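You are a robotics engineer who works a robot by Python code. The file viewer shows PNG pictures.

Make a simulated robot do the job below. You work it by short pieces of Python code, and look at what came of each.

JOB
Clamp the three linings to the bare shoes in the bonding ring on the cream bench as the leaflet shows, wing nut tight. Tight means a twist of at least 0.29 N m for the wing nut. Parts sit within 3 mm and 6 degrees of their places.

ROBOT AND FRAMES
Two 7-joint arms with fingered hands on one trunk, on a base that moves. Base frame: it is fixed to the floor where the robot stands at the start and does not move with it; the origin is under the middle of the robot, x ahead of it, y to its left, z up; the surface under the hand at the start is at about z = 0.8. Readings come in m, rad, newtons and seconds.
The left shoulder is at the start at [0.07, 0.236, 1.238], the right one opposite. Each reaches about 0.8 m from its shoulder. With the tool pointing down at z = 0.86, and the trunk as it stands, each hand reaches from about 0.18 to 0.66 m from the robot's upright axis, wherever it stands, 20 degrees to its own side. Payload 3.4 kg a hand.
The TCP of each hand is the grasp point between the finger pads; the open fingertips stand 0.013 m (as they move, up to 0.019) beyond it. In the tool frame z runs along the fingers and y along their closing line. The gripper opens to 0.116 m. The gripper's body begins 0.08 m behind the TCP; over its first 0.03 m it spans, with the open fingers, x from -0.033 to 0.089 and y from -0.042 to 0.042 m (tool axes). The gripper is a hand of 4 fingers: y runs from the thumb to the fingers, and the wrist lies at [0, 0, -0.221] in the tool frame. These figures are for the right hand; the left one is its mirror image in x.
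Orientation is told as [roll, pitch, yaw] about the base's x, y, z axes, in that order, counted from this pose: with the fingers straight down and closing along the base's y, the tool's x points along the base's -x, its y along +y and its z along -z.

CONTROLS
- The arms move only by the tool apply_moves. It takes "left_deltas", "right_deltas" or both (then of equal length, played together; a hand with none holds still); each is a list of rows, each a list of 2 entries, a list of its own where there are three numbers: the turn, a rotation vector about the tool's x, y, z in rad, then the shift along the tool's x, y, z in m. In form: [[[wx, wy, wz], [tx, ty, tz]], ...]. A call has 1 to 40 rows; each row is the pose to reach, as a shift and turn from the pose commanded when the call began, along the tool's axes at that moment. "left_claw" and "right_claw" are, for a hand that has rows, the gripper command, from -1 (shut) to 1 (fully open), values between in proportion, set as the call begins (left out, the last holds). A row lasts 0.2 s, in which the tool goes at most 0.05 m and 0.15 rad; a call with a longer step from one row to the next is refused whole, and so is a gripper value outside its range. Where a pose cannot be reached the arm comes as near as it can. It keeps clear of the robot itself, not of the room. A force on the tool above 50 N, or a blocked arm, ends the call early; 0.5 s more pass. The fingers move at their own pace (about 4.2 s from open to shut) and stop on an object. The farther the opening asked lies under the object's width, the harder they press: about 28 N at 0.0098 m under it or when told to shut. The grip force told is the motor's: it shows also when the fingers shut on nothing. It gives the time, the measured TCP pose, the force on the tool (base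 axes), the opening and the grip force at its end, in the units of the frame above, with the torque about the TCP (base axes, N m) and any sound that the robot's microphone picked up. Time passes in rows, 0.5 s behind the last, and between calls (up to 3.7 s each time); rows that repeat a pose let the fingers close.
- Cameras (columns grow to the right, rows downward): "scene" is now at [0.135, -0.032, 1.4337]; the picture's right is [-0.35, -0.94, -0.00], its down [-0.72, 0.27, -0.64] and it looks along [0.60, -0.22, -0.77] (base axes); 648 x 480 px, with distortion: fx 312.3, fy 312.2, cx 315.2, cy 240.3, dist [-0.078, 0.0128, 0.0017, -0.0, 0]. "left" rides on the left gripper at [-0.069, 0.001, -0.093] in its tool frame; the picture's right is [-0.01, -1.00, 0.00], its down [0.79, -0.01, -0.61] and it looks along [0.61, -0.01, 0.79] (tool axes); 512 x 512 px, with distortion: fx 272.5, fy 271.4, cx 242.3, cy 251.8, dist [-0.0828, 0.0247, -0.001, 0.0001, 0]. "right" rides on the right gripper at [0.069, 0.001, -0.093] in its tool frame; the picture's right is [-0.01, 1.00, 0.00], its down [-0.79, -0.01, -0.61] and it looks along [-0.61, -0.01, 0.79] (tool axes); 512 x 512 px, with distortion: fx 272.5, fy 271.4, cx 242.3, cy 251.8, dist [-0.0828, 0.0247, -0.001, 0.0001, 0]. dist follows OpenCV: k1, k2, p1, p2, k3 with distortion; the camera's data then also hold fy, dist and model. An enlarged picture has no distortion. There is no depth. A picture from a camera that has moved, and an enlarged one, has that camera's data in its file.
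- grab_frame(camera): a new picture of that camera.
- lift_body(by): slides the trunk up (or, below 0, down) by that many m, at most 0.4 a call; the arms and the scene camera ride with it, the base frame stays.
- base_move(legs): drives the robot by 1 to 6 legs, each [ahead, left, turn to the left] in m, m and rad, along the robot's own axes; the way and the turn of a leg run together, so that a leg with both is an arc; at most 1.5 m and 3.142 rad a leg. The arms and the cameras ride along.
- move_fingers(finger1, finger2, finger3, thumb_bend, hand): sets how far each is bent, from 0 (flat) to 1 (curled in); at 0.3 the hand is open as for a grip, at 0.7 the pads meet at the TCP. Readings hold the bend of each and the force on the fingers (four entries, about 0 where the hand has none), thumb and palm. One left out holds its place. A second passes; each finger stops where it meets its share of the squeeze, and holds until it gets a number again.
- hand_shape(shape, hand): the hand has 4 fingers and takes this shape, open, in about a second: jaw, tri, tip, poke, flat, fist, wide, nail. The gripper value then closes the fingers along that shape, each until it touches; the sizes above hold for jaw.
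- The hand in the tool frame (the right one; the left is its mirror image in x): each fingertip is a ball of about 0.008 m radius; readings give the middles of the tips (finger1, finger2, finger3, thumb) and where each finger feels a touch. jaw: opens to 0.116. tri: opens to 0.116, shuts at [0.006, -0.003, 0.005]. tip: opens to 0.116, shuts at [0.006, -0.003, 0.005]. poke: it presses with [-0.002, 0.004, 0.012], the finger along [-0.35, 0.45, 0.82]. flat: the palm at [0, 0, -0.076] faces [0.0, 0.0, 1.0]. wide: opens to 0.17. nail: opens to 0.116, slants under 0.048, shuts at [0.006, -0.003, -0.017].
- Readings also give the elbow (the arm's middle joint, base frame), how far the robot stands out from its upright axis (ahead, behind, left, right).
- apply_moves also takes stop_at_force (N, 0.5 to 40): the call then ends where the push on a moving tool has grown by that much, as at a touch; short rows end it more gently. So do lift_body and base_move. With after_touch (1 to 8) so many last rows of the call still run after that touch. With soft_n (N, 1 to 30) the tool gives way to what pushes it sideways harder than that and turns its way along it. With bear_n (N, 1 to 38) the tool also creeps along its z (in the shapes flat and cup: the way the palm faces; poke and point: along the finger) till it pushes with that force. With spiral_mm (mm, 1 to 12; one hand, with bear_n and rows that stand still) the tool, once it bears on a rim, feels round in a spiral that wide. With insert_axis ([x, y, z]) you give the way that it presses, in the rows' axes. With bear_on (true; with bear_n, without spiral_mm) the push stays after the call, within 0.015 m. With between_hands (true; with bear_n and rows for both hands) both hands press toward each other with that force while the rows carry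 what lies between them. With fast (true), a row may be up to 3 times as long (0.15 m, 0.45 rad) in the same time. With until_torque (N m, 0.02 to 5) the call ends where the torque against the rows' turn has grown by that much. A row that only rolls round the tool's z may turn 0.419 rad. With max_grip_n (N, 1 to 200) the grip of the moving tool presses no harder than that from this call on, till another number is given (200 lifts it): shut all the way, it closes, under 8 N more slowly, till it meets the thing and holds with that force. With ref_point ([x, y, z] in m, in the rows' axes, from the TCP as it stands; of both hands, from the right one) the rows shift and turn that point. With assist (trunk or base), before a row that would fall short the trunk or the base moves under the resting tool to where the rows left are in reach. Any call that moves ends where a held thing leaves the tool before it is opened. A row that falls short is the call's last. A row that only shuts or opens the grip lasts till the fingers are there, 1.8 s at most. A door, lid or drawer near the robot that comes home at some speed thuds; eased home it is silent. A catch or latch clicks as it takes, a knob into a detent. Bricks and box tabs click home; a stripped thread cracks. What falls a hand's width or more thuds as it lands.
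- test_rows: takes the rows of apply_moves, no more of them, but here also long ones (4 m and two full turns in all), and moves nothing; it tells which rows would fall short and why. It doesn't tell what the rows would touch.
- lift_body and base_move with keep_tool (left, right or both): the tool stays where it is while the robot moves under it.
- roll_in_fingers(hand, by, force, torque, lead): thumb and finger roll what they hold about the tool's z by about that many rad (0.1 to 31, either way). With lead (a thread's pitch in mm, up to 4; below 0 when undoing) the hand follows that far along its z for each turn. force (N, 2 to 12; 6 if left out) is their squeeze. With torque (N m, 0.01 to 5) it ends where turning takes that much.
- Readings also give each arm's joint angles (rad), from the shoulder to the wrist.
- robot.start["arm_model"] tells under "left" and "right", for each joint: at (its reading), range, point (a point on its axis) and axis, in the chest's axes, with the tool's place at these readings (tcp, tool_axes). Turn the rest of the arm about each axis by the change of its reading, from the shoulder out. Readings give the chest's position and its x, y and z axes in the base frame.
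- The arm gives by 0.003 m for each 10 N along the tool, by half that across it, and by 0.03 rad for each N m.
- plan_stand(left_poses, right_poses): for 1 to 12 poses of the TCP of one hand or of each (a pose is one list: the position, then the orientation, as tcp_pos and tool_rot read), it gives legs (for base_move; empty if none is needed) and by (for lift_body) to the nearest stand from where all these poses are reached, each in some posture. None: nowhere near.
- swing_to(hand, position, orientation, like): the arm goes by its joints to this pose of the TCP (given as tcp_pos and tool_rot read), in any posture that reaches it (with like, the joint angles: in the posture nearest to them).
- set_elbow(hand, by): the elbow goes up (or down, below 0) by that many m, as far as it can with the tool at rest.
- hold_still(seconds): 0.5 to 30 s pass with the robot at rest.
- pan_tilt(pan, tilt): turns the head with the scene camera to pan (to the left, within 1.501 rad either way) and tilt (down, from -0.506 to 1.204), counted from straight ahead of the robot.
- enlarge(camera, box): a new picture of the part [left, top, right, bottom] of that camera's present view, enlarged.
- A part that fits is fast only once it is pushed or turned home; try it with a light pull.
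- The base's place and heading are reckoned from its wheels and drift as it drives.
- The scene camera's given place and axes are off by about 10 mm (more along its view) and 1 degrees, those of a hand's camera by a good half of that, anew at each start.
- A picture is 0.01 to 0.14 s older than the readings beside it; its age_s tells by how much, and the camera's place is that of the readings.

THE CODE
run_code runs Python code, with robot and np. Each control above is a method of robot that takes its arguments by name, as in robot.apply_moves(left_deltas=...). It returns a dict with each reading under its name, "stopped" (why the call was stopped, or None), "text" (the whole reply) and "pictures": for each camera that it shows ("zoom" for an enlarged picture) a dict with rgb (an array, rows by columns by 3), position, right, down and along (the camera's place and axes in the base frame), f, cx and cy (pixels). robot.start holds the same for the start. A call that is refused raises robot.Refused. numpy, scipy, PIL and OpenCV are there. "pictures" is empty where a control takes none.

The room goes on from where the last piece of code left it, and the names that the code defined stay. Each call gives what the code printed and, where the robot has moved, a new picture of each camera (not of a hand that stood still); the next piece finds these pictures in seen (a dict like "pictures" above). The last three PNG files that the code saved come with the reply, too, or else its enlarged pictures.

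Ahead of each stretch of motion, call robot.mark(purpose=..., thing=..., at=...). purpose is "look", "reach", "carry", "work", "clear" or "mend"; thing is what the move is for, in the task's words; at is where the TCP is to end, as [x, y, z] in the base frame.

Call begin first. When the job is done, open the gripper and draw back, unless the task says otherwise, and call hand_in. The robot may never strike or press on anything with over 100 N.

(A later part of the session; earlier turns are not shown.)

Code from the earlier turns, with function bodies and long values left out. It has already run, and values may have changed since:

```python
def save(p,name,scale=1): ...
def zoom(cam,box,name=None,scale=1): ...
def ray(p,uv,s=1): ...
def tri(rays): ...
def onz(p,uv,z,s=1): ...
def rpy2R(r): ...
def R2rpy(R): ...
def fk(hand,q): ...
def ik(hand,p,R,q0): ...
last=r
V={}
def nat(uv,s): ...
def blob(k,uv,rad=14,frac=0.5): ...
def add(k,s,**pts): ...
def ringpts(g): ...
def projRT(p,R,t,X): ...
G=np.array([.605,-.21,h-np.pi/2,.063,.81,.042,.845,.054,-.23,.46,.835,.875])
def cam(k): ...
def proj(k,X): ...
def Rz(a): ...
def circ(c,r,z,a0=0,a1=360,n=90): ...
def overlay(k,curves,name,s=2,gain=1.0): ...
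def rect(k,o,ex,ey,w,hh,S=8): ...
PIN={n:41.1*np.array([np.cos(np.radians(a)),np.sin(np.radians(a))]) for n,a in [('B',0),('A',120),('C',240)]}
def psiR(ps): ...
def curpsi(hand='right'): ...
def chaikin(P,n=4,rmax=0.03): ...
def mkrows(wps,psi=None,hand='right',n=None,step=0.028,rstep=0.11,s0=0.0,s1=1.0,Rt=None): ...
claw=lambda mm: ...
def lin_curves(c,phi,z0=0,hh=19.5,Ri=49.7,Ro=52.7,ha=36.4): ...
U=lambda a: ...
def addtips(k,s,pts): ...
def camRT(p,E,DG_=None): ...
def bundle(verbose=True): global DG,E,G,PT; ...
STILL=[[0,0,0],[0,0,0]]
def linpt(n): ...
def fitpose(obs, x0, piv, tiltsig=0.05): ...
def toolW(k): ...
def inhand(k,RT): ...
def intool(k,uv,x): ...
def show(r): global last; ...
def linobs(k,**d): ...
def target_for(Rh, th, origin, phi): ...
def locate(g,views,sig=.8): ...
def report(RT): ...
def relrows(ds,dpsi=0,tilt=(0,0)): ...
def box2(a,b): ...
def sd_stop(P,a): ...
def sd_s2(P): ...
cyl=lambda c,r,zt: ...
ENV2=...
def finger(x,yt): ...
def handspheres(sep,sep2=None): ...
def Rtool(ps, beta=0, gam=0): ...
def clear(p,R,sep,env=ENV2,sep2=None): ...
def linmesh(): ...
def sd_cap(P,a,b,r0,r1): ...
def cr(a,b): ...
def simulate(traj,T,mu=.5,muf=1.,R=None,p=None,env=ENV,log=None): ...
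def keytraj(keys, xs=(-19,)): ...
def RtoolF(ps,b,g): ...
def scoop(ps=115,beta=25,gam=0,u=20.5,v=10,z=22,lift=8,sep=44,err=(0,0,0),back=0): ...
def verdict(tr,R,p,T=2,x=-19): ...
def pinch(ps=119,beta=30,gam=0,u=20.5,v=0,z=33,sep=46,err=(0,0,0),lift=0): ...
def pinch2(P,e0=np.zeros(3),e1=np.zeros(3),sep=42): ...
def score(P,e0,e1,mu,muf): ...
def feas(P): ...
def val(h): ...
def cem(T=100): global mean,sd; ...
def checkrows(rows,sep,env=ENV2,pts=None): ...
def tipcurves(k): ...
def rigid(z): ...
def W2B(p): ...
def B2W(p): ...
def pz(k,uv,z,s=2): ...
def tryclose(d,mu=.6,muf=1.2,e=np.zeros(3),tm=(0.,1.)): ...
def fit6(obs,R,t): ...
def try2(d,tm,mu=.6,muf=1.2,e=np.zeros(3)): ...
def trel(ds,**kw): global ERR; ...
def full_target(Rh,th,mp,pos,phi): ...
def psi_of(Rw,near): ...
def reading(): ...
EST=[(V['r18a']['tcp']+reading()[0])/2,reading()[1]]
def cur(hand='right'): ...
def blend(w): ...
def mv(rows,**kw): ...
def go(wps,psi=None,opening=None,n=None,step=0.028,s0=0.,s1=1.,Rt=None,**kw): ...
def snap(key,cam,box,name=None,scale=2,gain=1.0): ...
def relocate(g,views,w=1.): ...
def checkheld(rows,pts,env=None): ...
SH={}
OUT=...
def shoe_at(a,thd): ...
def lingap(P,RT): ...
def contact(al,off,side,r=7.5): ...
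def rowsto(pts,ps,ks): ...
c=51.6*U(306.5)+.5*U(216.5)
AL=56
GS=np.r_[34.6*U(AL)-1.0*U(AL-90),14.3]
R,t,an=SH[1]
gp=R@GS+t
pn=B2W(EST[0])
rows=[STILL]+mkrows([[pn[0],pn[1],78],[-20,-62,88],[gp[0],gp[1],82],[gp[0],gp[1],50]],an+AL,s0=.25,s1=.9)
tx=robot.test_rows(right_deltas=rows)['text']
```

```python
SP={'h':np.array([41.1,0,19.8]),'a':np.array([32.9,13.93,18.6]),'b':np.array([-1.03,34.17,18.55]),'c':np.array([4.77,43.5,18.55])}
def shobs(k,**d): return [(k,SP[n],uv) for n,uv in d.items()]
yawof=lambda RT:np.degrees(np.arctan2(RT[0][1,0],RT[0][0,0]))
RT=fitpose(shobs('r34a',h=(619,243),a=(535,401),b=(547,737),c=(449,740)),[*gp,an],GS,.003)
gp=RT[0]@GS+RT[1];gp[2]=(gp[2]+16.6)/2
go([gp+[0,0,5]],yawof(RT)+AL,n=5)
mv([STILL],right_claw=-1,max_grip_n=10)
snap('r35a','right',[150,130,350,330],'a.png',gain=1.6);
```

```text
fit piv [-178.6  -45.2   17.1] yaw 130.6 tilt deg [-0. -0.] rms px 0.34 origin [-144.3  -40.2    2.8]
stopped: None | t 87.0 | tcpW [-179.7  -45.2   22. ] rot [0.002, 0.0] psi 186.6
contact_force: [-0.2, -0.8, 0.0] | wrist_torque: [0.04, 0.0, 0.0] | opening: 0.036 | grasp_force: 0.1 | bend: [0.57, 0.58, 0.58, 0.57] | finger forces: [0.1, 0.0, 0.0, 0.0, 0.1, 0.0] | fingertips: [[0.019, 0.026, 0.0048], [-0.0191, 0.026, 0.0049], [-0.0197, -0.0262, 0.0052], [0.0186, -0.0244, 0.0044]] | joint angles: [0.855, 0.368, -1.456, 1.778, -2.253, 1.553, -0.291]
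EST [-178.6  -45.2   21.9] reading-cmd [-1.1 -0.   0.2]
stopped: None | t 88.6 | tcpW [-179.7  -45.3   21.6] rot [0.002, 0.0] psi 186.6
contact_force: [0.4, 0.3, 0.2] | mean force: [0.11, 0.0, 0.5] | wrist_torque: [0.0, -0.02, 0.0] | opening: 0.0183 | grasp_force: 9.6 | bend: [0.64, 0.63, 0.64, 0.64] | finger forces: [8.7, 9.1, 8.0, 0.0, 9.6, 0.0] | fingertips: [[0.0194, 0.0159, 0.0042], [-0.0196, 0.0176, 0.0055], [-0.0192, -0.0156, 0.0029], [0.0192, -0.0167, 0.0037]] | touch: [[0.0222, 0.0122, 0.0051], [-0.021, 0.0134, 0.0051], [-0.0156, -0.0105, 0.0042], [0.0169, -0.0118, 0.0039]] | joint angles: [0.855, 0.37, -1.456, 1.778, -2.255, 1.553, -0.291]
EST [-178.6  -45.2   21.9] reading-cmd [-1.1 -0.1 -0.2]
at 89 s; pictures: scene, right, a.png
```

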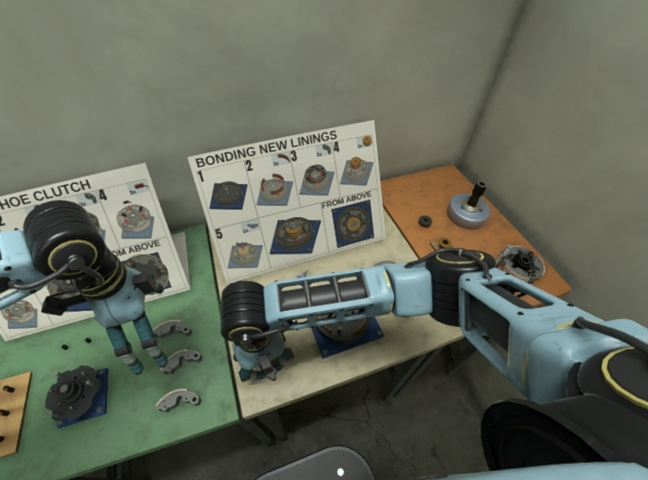

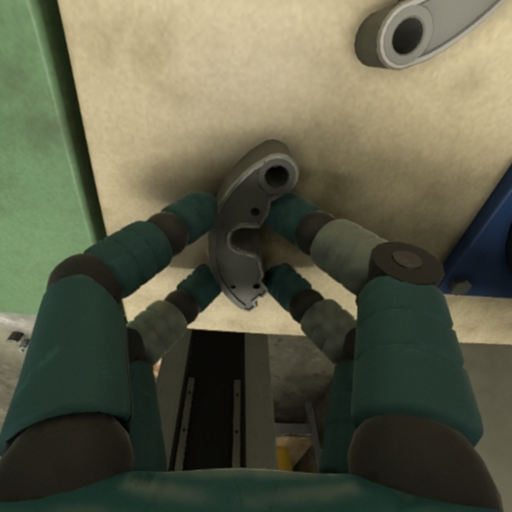

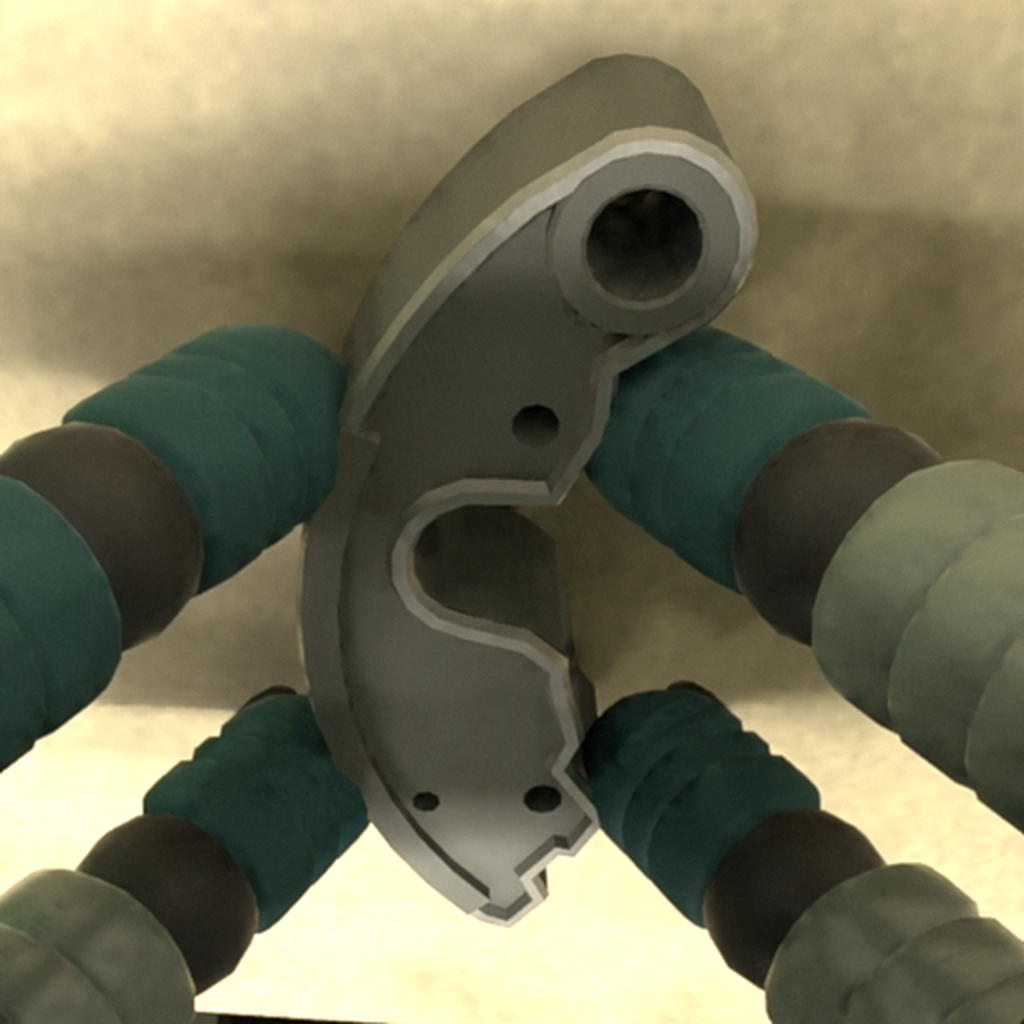

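```python
RT=fitpose(shobs('r35a',h=(645,245),a=(536,425),b=(542,799),c=(426,801)),[*gp,an],GS,.02)
Rh,th=inhand('r35a',RT);print(Rh@GS+th,Rh[:,2])
SM=np.vstack([np.c_[OUT[::3],np.full(len(OUT[::3]),z)] for z in (0,19.8)])
blend(.5)
p,ps=target_for(Rh,Rh@[41.1,0,0]+th,[*PIN['A'],53],121.3);ps%=360;print(p,ps)
pn=B2W(EST[0]);rows=mkrows([[pn[0],pn[1],86],[p[0]-4,p[1],88],p],ps,s0=.2,s1=.85);print(checkrows(rows,35),checkheld(rows,SM@Rh.T+th))
robot.mark(purpose='carry',thing='first shoe',at=W2B(p-[0,0,16]).tolist())
mv(rows)
snap('r36a','right',[150,130,350,330],'a.png',gain=1.6);snap('r36b','right',[110,0,470,360],'b.png',gain=1.3);snap('s36a','scene',[295,282,365,346],'d.png',gain=1.3);snap('l36a','left',[170,318,280,428],'c.png',gain=1.6)
save(V['r36a'],'a.png',2);save(V['r36b'],'b.png',2)
```

```text
fit piv [-178.6  -44.9   16.4] yaw 129.4 tilt deg [-0.2  0. ] rms px 0.25 origin [-144.3  -40.7    2.1]
[ 0.2858 -0.0352  5.454 ] [ 0.0034  0.001  -1.    ]
[-33.7636   0.8678  72.8831] 178.48821347495615
{} {'pinA': 7.9, 'pinC': 8.9}
stopped: None | t 91.0 | tcpW [-33.3   2.9  73.6] rot [0.003, 0.001] psi 178.3
contact_force: [-0.2, 0.9, -1.5] | wrist_torque: [0.02, 0.0, -0.02] | opening: 0.0181 | grasp_force: 9.7 | bend: [0.65, 0.63, 0.64, 0.64] | finger forces: [9.0, 9.1, 8.0, 0.1, 9.9, 0.0] | fingertips: [[0.019, 0.0161, 0.0034], [-0.0196, 0.0176, 0.0055], [-0.0192, -0.0156, 0.0029], [0.0192, -0.0167, 0.0037]] | touch: [[0.0214, 0.0124, 0.0038], [-0.02, 0.0126, 0.0051], [-0.0148, -0.0116, 0.0045], [0.0176, -0.0114, 0.0043]] | joint angles: [0.874, 0.827, -1.255, 1.984, -2.079, 1.553, -0.435]
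EST [-33.6   1.5  73.1] reading-cmd [0.4 2.1 0.8]
at 91 s; pictures: scene, right, c.png, a.png, b.png
```

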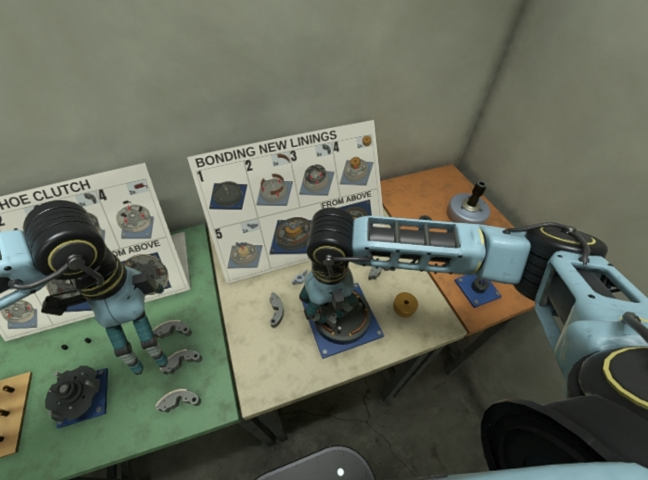

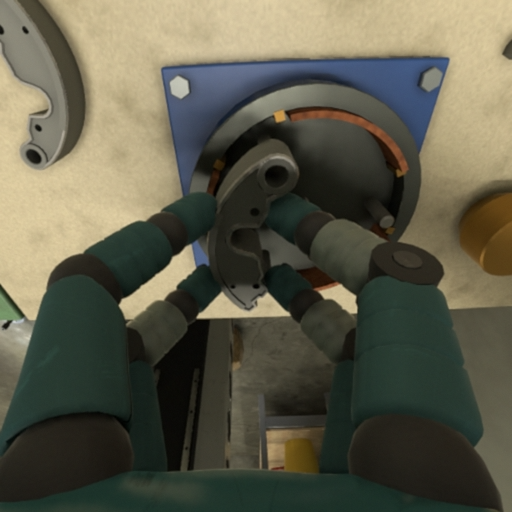

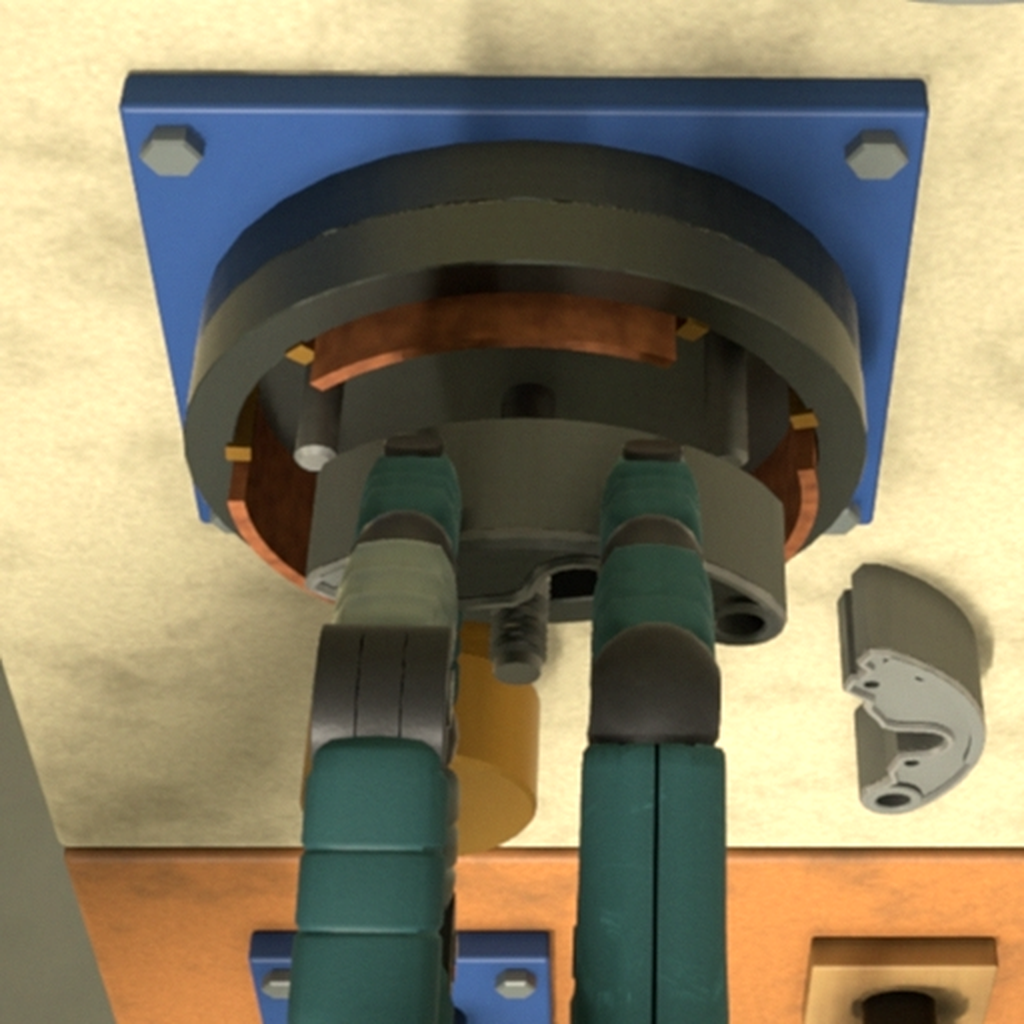

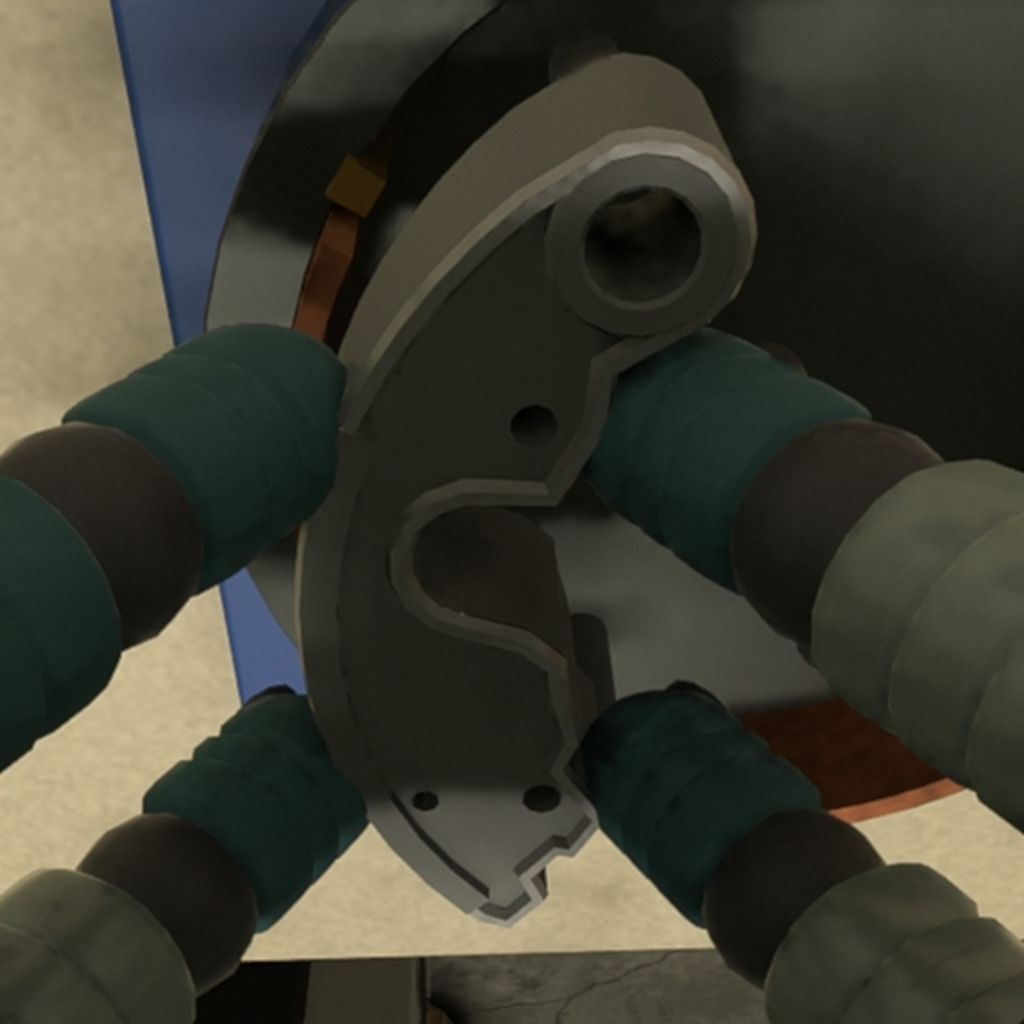

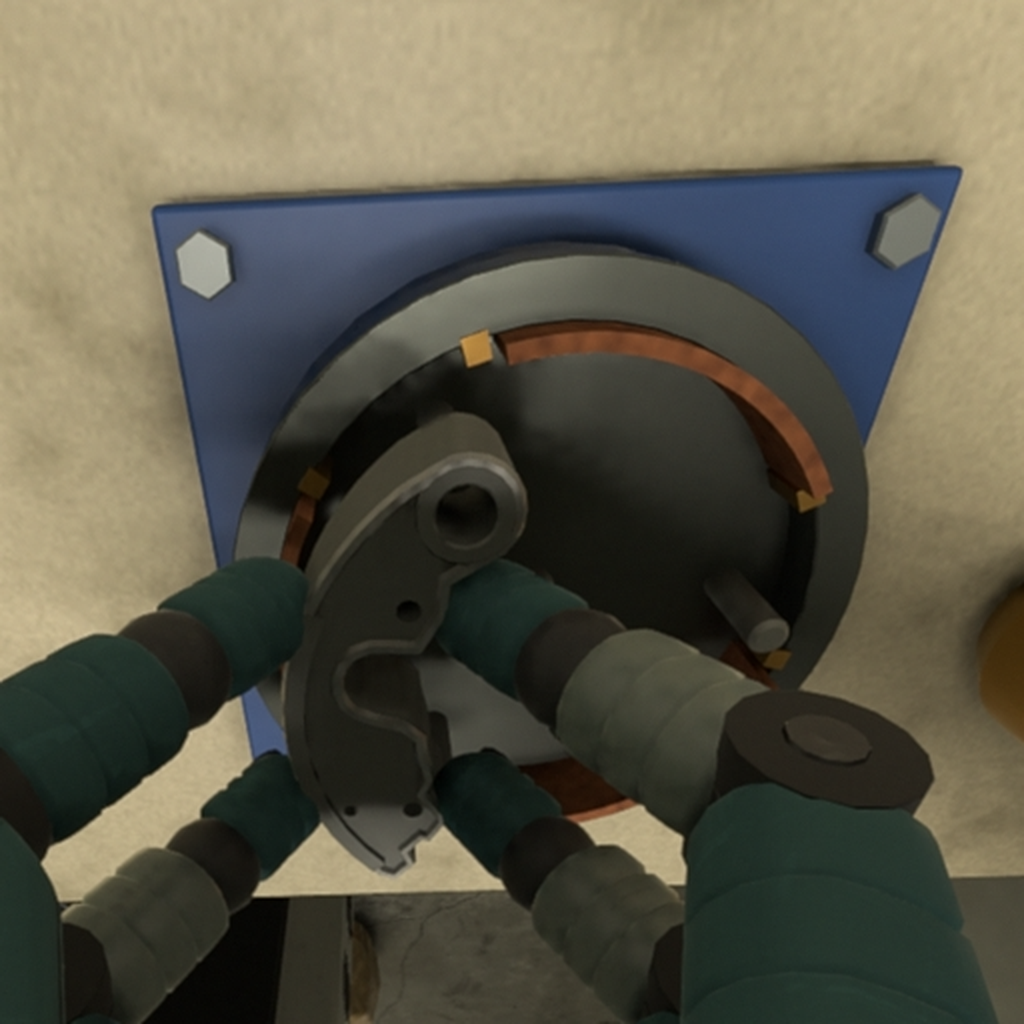

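```python
add('r36a',2,s4=(356,185))
add('r36b',2,bBL=(203,265),bBR=(911,231),s3=(477,348),pB=(770,635),s1=(777,660))
add('l36a',2,bFL=(172,157),bBL=(877,161),pC=(315,459),stud=(517,672),s6=(238,454),s3=(804,421))
relocate('r36',['r36a','r36b']);locate('l36',['l36a'],.5)
o=shobs('r36a',h=(643,244),a=(534,425),b=(541,799),c=(425,801))
RT=fitpose(o,[*PIN['A'],53,121],[41.1,0,0],.01)
RT=fitpose(o+shobs('l36a',h=(739,624)),[*PIN['A'],53,121],[41.1,0,0],.01);print(PIN['A'])
overlay('r36a',[SM@RT[0].T+RT[1],circ(PIN['A'],3.5,22.2,n=30),circ(PIN['A'],3.5,45.2,n=30),circ((41.1,0),4,0,n=30)@RT[0].T+RT[1]],'a.png',gain=2)
```

```text
r36 [-0.6  0.3 -2.2  0.7 -0.8  0.7] res [-0.1 -0.   0.2 -0.1 -0.3 -0.2  0.1 -0.2  0.3  0.9 -0.1 -0.2]
EST [-33.2   2.4  73.8]
l36 [ 0.9  0.5 -0.9 -0.9  0.2 -0.3] res [ 0.2 -0.2 -0.3  0.  -0.1  0.1 -0.   0.6  0.2 -0.3  0.  -0.3]
fit piv [-20.   37.4  54.3] yaw 121.2 tilt deg [-0.  0.] rms px 0.3 origin [ 1.3  2.2 54.3]
fit piv [-20.   37.   53.8] yaw 121.1 tilt deg [-0.3  0.1] rms px 0.39 origin [ 1.3  1.8 53.9]
[-20.55    35.5936]
at 91 s; pictures: a.png
```

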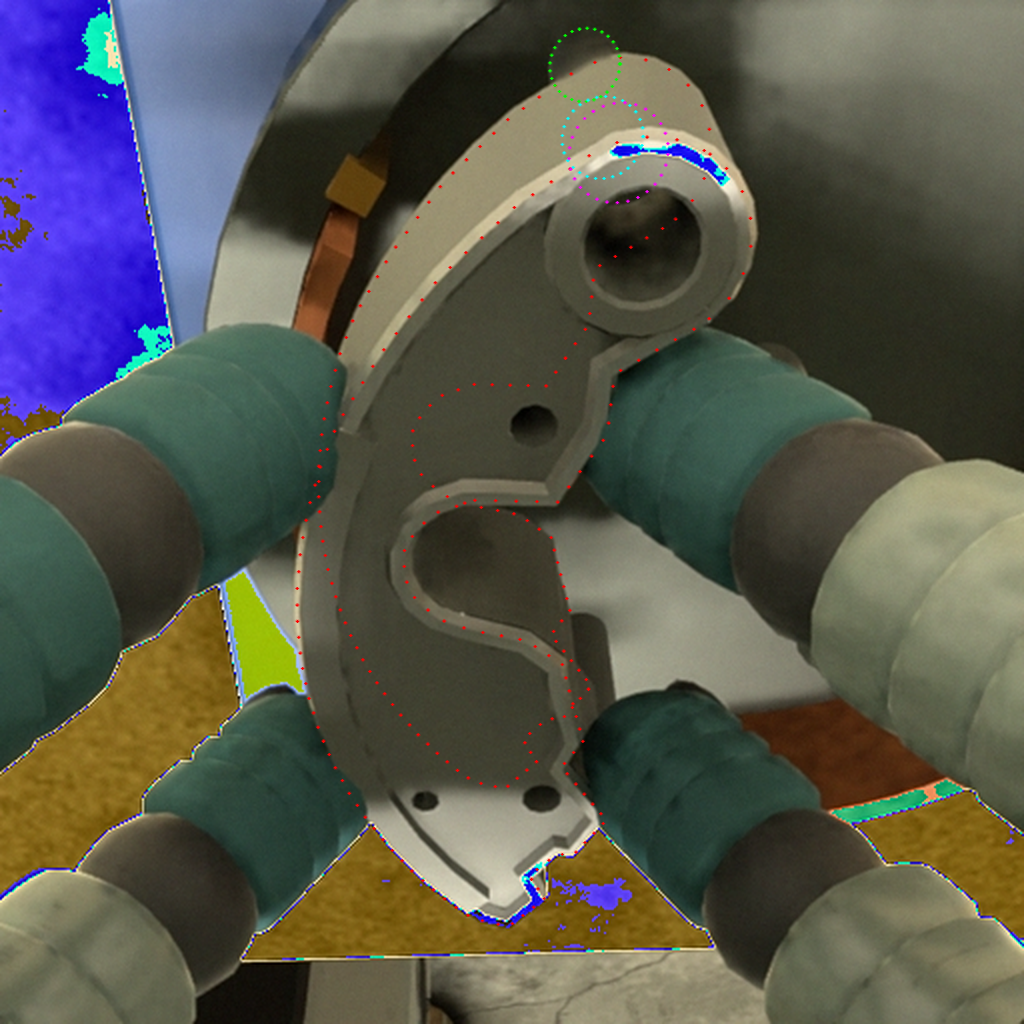

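```python
print(SP, Rh, th)
print(ENV2.keys())
snap('t1','right',[0,0,512,512],'a.png',gain=1.3)
snap('t2','left',[170,300,290,420],'b.png',gain=1.3)
snap('t3','scene',[295,270,375,346],'c.png',gain=1.2)
```

```text
{'h': array([41.1,  0. , 19.8]), 'a': array([32.9 , 13.93, 18.6 ]), 'b': array([-1.03, 34.17, 18.55]), 'c': array([ 4.77, 43.5 , 18.55])} [[ 0.8405 -0.5419  0.0034]
 [-0.5419 -0.8405  0.001 ]
 [ 0.0023 -0.0026 -1.    ]] [ 0.5198 34.5641 19.7886]
dict_keys(['floor', 'wall', 's2', 'pinB', 'stud', 'plate', 'table', 'cone', 's1', 'bolt', 'shoe3', 'pinA', 'pinC', 'sh3p', 'leaf', 'nut', 'shoe2'])
at 91 s; pictures: a.png, b.png, c.png
```

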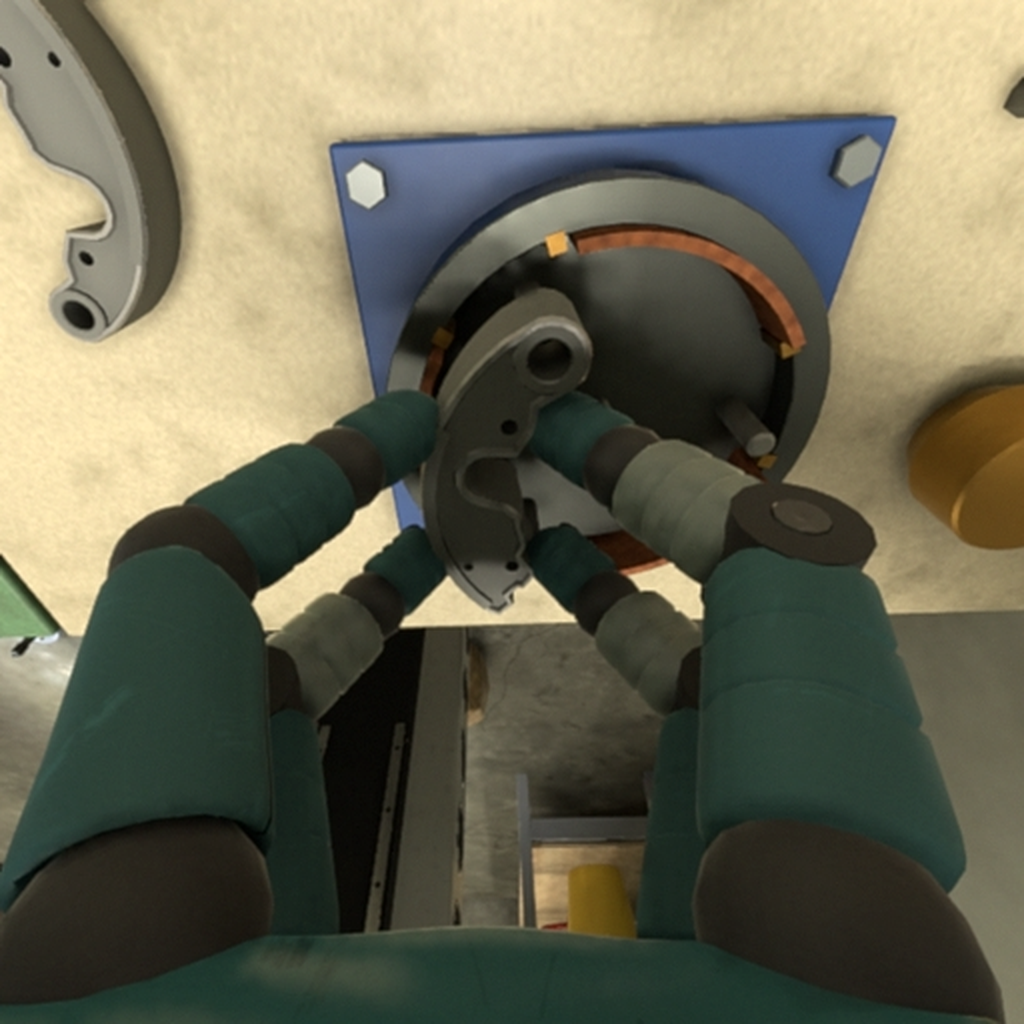

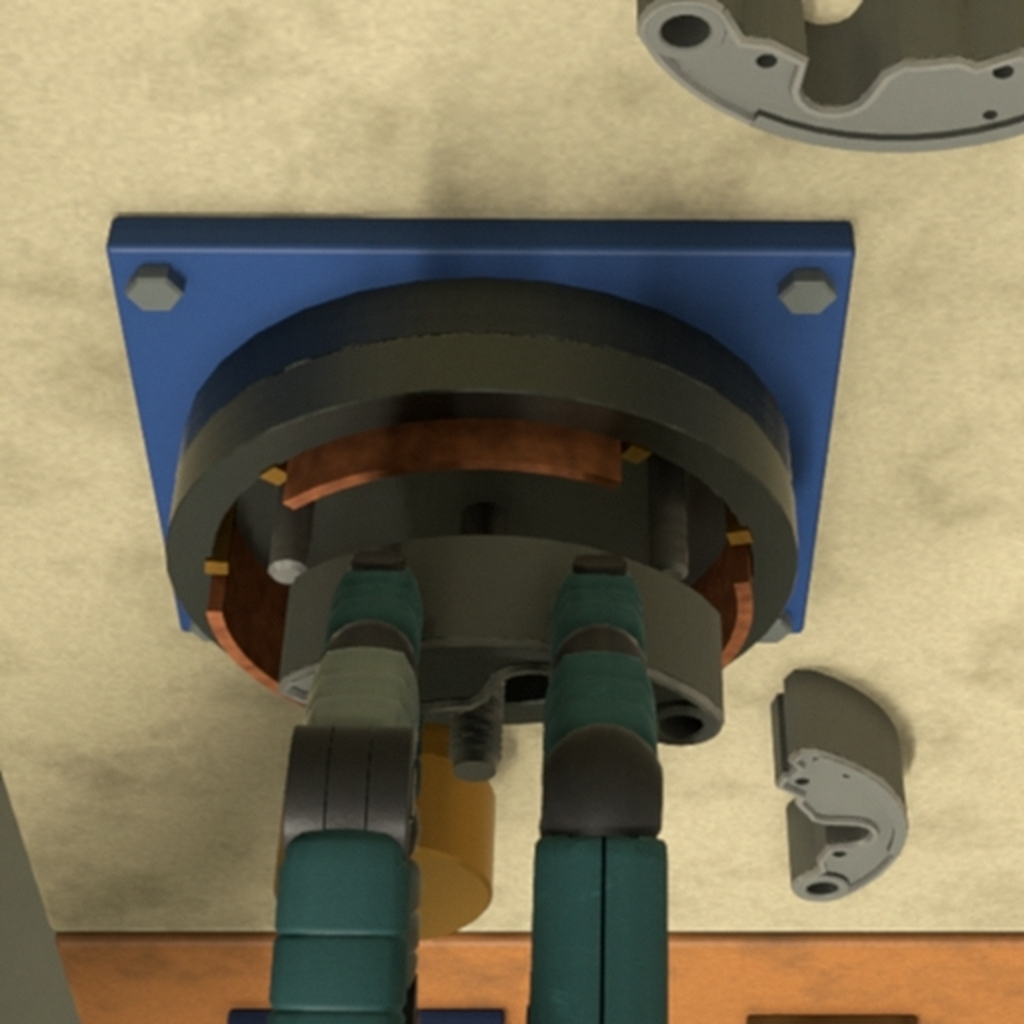

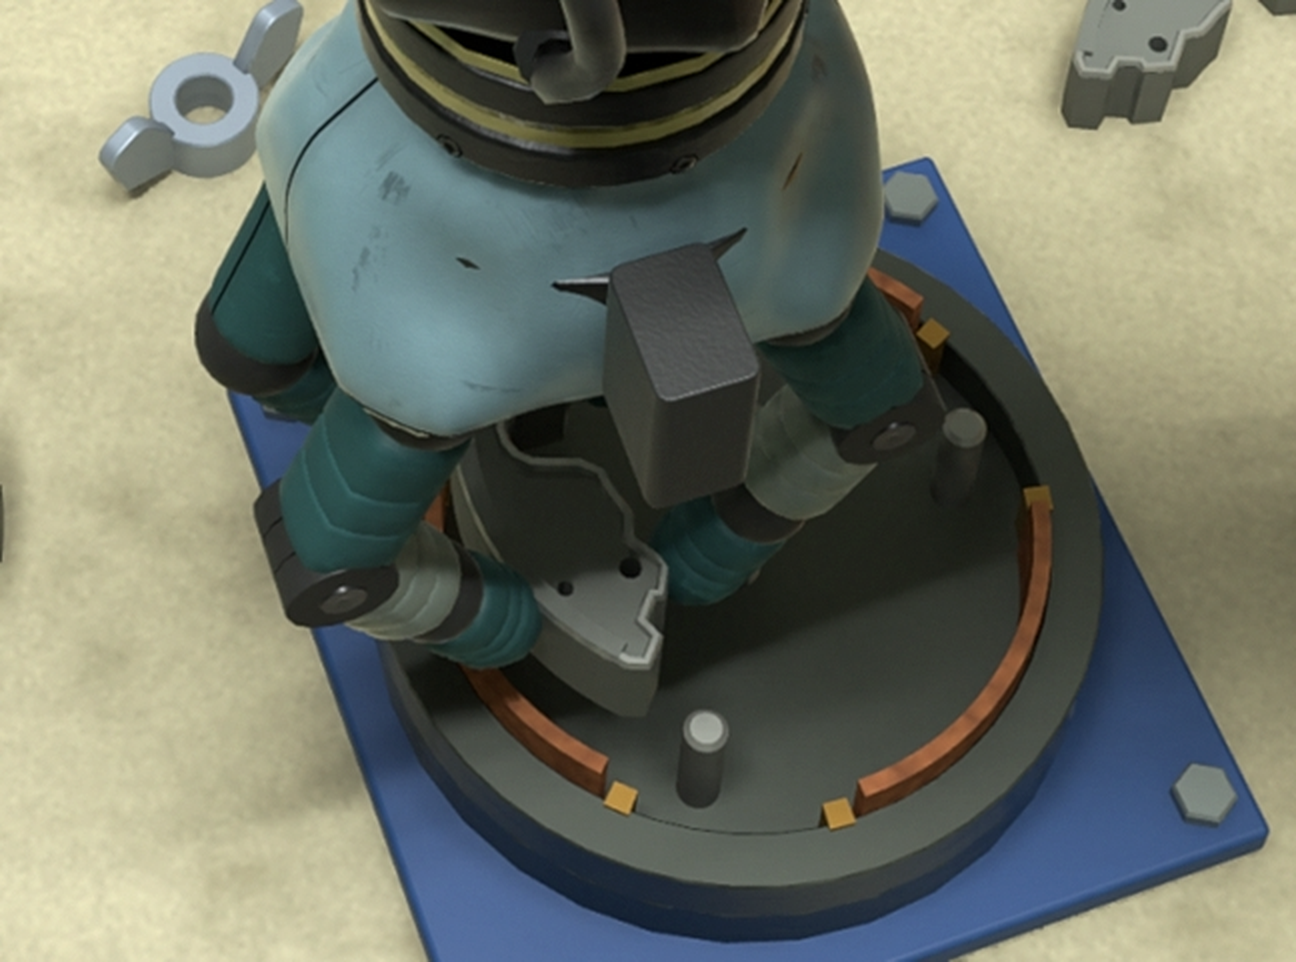

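```python
robot.mark(purpose='carry',thing='first shoe onto its pivot pin',at=W2B([-33.75,0.8,57]).tolist())
rows=relrows([[-.4,-1.1,-1.5],[-.55,-1.6,-4],[-.55,-1.6,-6.5],[-.55,-1.6,-8.5],[-.55,-1.6,-10.5],[-.55,-1.6,-12.5],[-.55,-1.6,-14.5],[-.55,-1.6,-16.5]])
mv(rows,stop_at_force=2.5)
snap('t1','right',[110,60,410,360],'a.png',gain=1.5)
snap('t2','left',[170,318,280,428],'b.png',gain=1.5)
snap('t3','scene',[295,282,365,346],'c.png',gain=1.3)
```

```text
stopped: stopped in row 7 (right hand): the force on the tool changed by as much as was asked; the commanded pose now lies on the row's line, as far along as the tool got | t 92.9 | tcpW [-34.    0.1  62. ] rot [0.001, -0.001] psi 178.3
contact_force: [2.1, -2.5, -2.1] | wrist_torque: [0.01, 0.03, -0.01] | opening: 0.0181 | grasp_force: 10.2 | bend: [0.65, 0.63, 0.64, 0.64] | finger forces: [9.0, 9.8, 7.3, 0.1, 10.1, 0.0] | fingertips: [[0.019, 0.0161, 0.0034], [-0.0196, 0.0176, 0.0055], [-0.0192, -0.0156, 0.0029], [0.0192, -0.0167, 0.0037]] | touch: [[0.022, 0.012, 0.0037], [-0.0197, 0.0126, 0.0045], [-0.0157, -0.0106, 0.0036], [0.0173, -0.0107, 0.0038]] | joint angles: [0.857, 0.822, -1.269, 1.974, -2.101, 1.531, -0.433] | stopped in row 7 (right hand): the force on the tool changed by as much as was asked; the commanded pose now lies on the row's line, as far along as the tool got
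EST [-34.    0.1  62. ] reading-cmd [-0.3 -0.8  4.7]
at 93 s; pictures: scene, right, a.png, b.png, c.png
```

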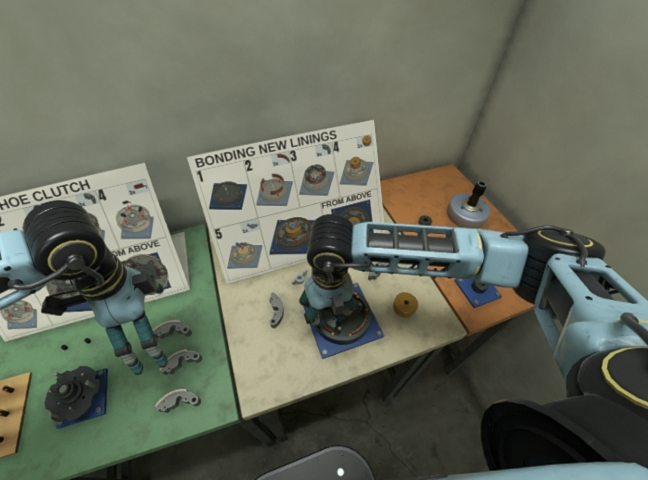

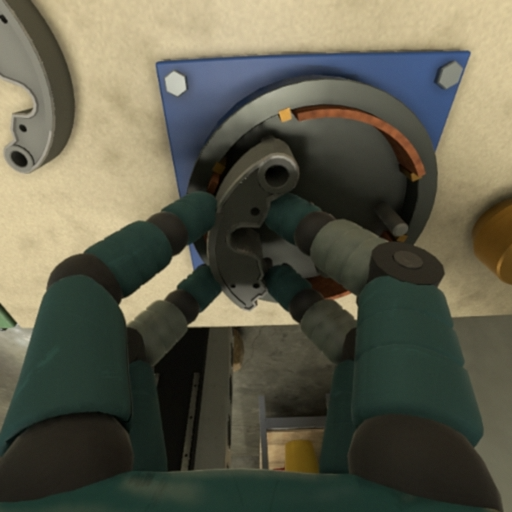

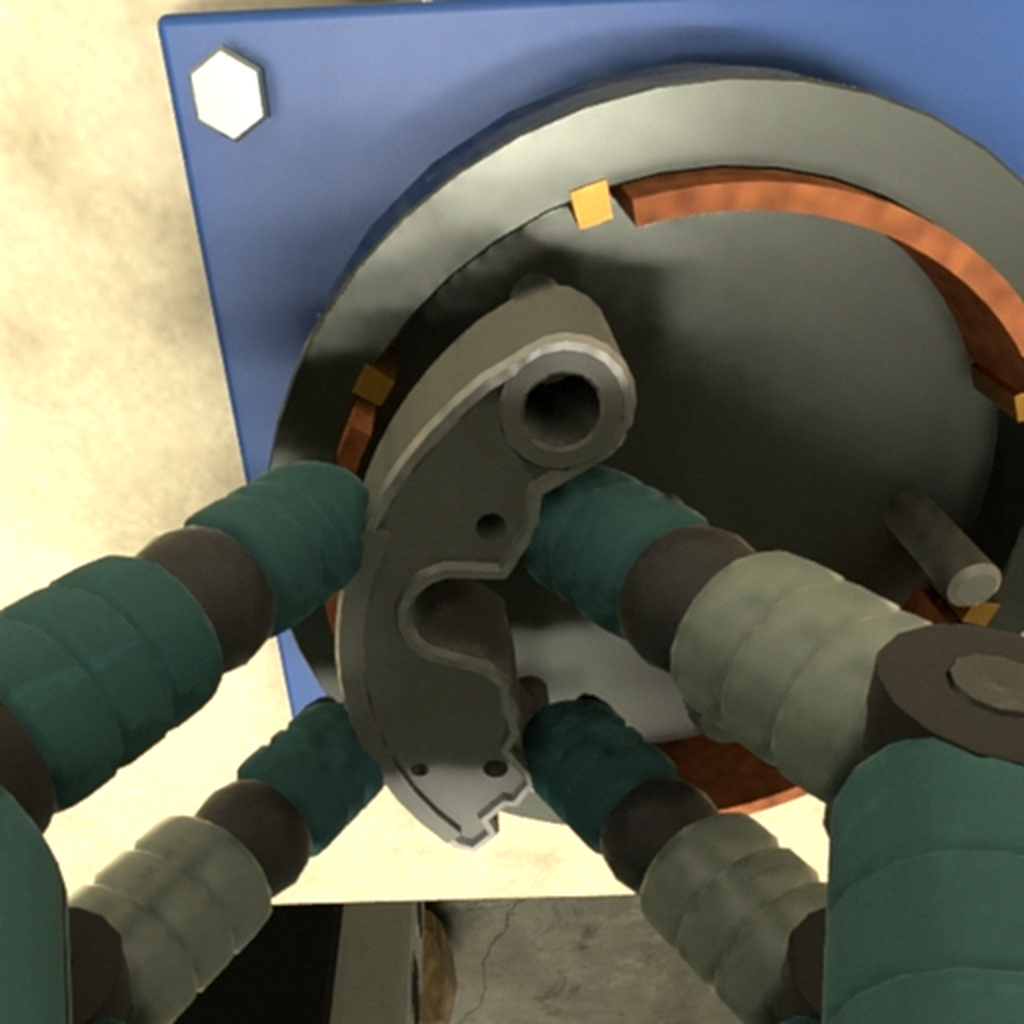

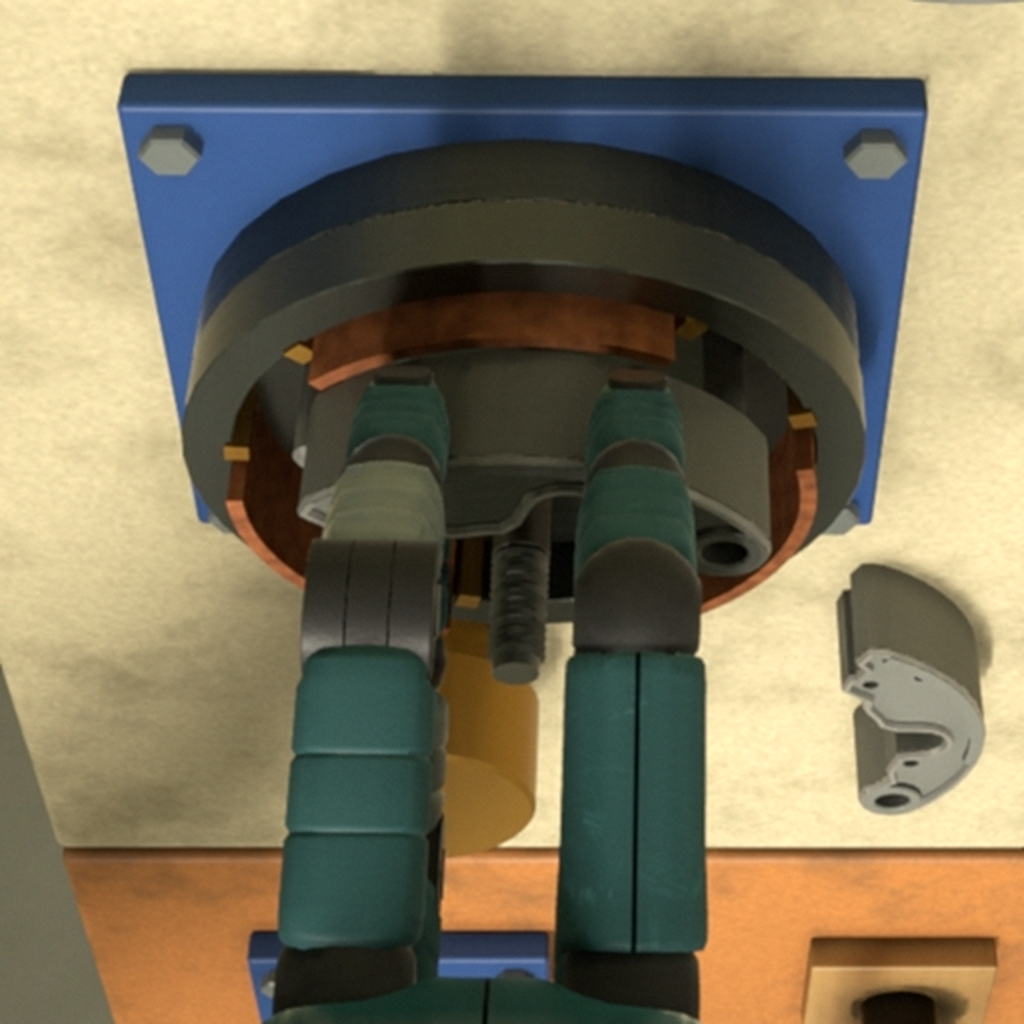

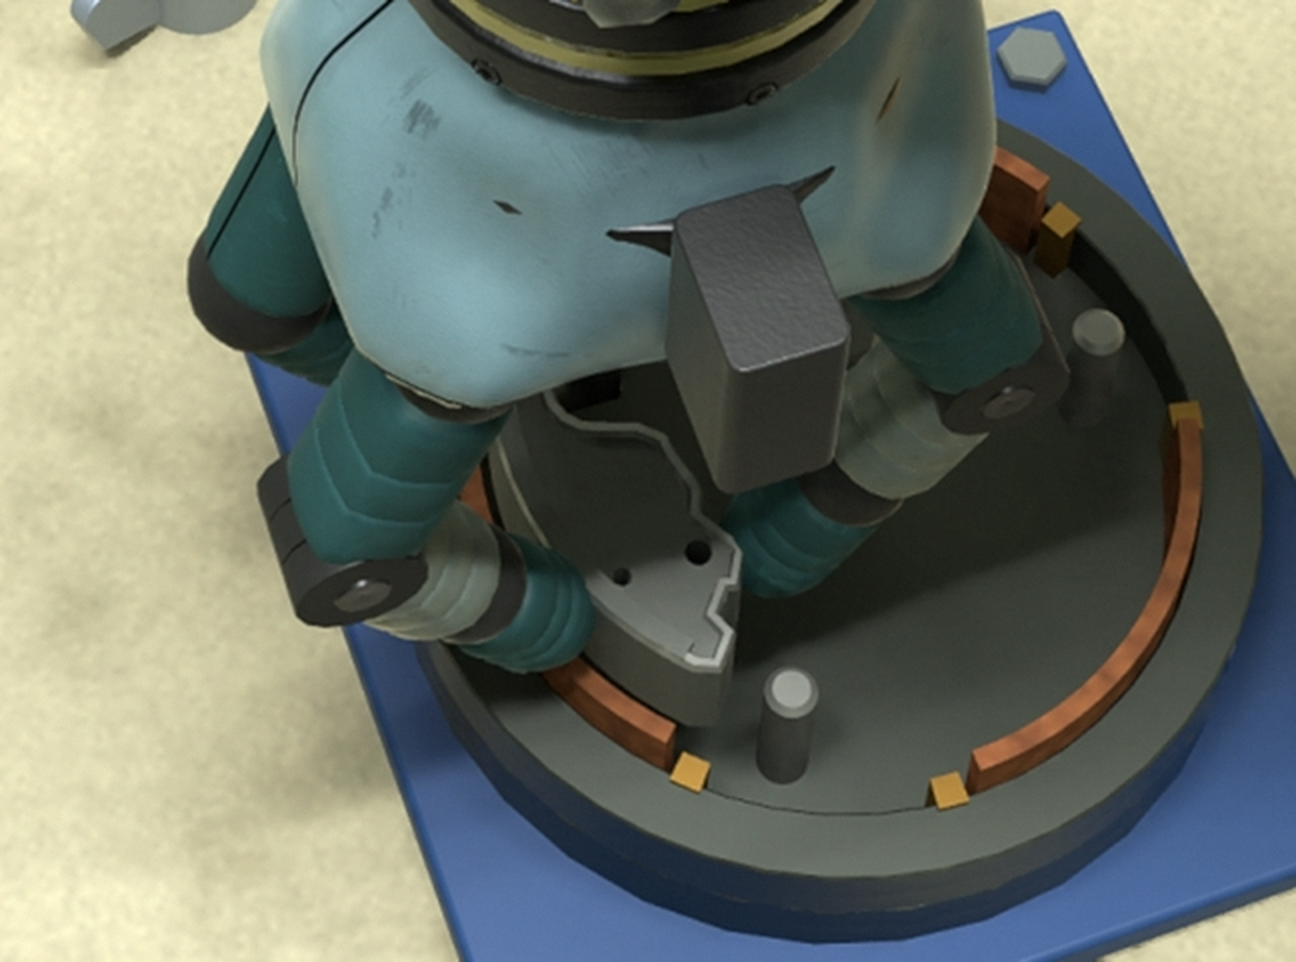

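```python
print('F in W',(Rz(-G[2])@np.array(last['right_contact_force'])).round(1))
print([k for k in last.keys()])
snap('u1','right',[110,0,470,360],'a.png',gain=1.5)
snap('u2','right',[150,130,350,330],'b.png',gain=1.7)
```

```text
F in W [ 1.6  2.9 -2.1]
['stopped', 'text', 'time', 'left_tcp_pos', 'left_tool_rot', 'left_contact_force', 'left_wrist_torque', 'left_opening', 'left_grasp_force', 'left_shape', 'left_bend', 'left_finger forces', 'left_fingertips', 'left_joint angles', 'left_elbow', 'right_tcp_pos', 'right_tool_rot', 'right_contact_force', 'right_wrist_torque', 'right_opening', 'right_grasp_force', 'right_shape', 'right_bend', 'right_finger forces', 'right_fingertips', 'right_touch', 'right_joint angles', 'right_elbow', "right joints allow a turn about the tool's z of", 'trunk travel left (down, up)', 'robot x, y, heading', 'stands out', 'chest position', 'chest axes', 'head pan, tilt', 'stopped in row 7 (right hand)', 'pictures']
at 93 s; pictures: a.png, b.png
```

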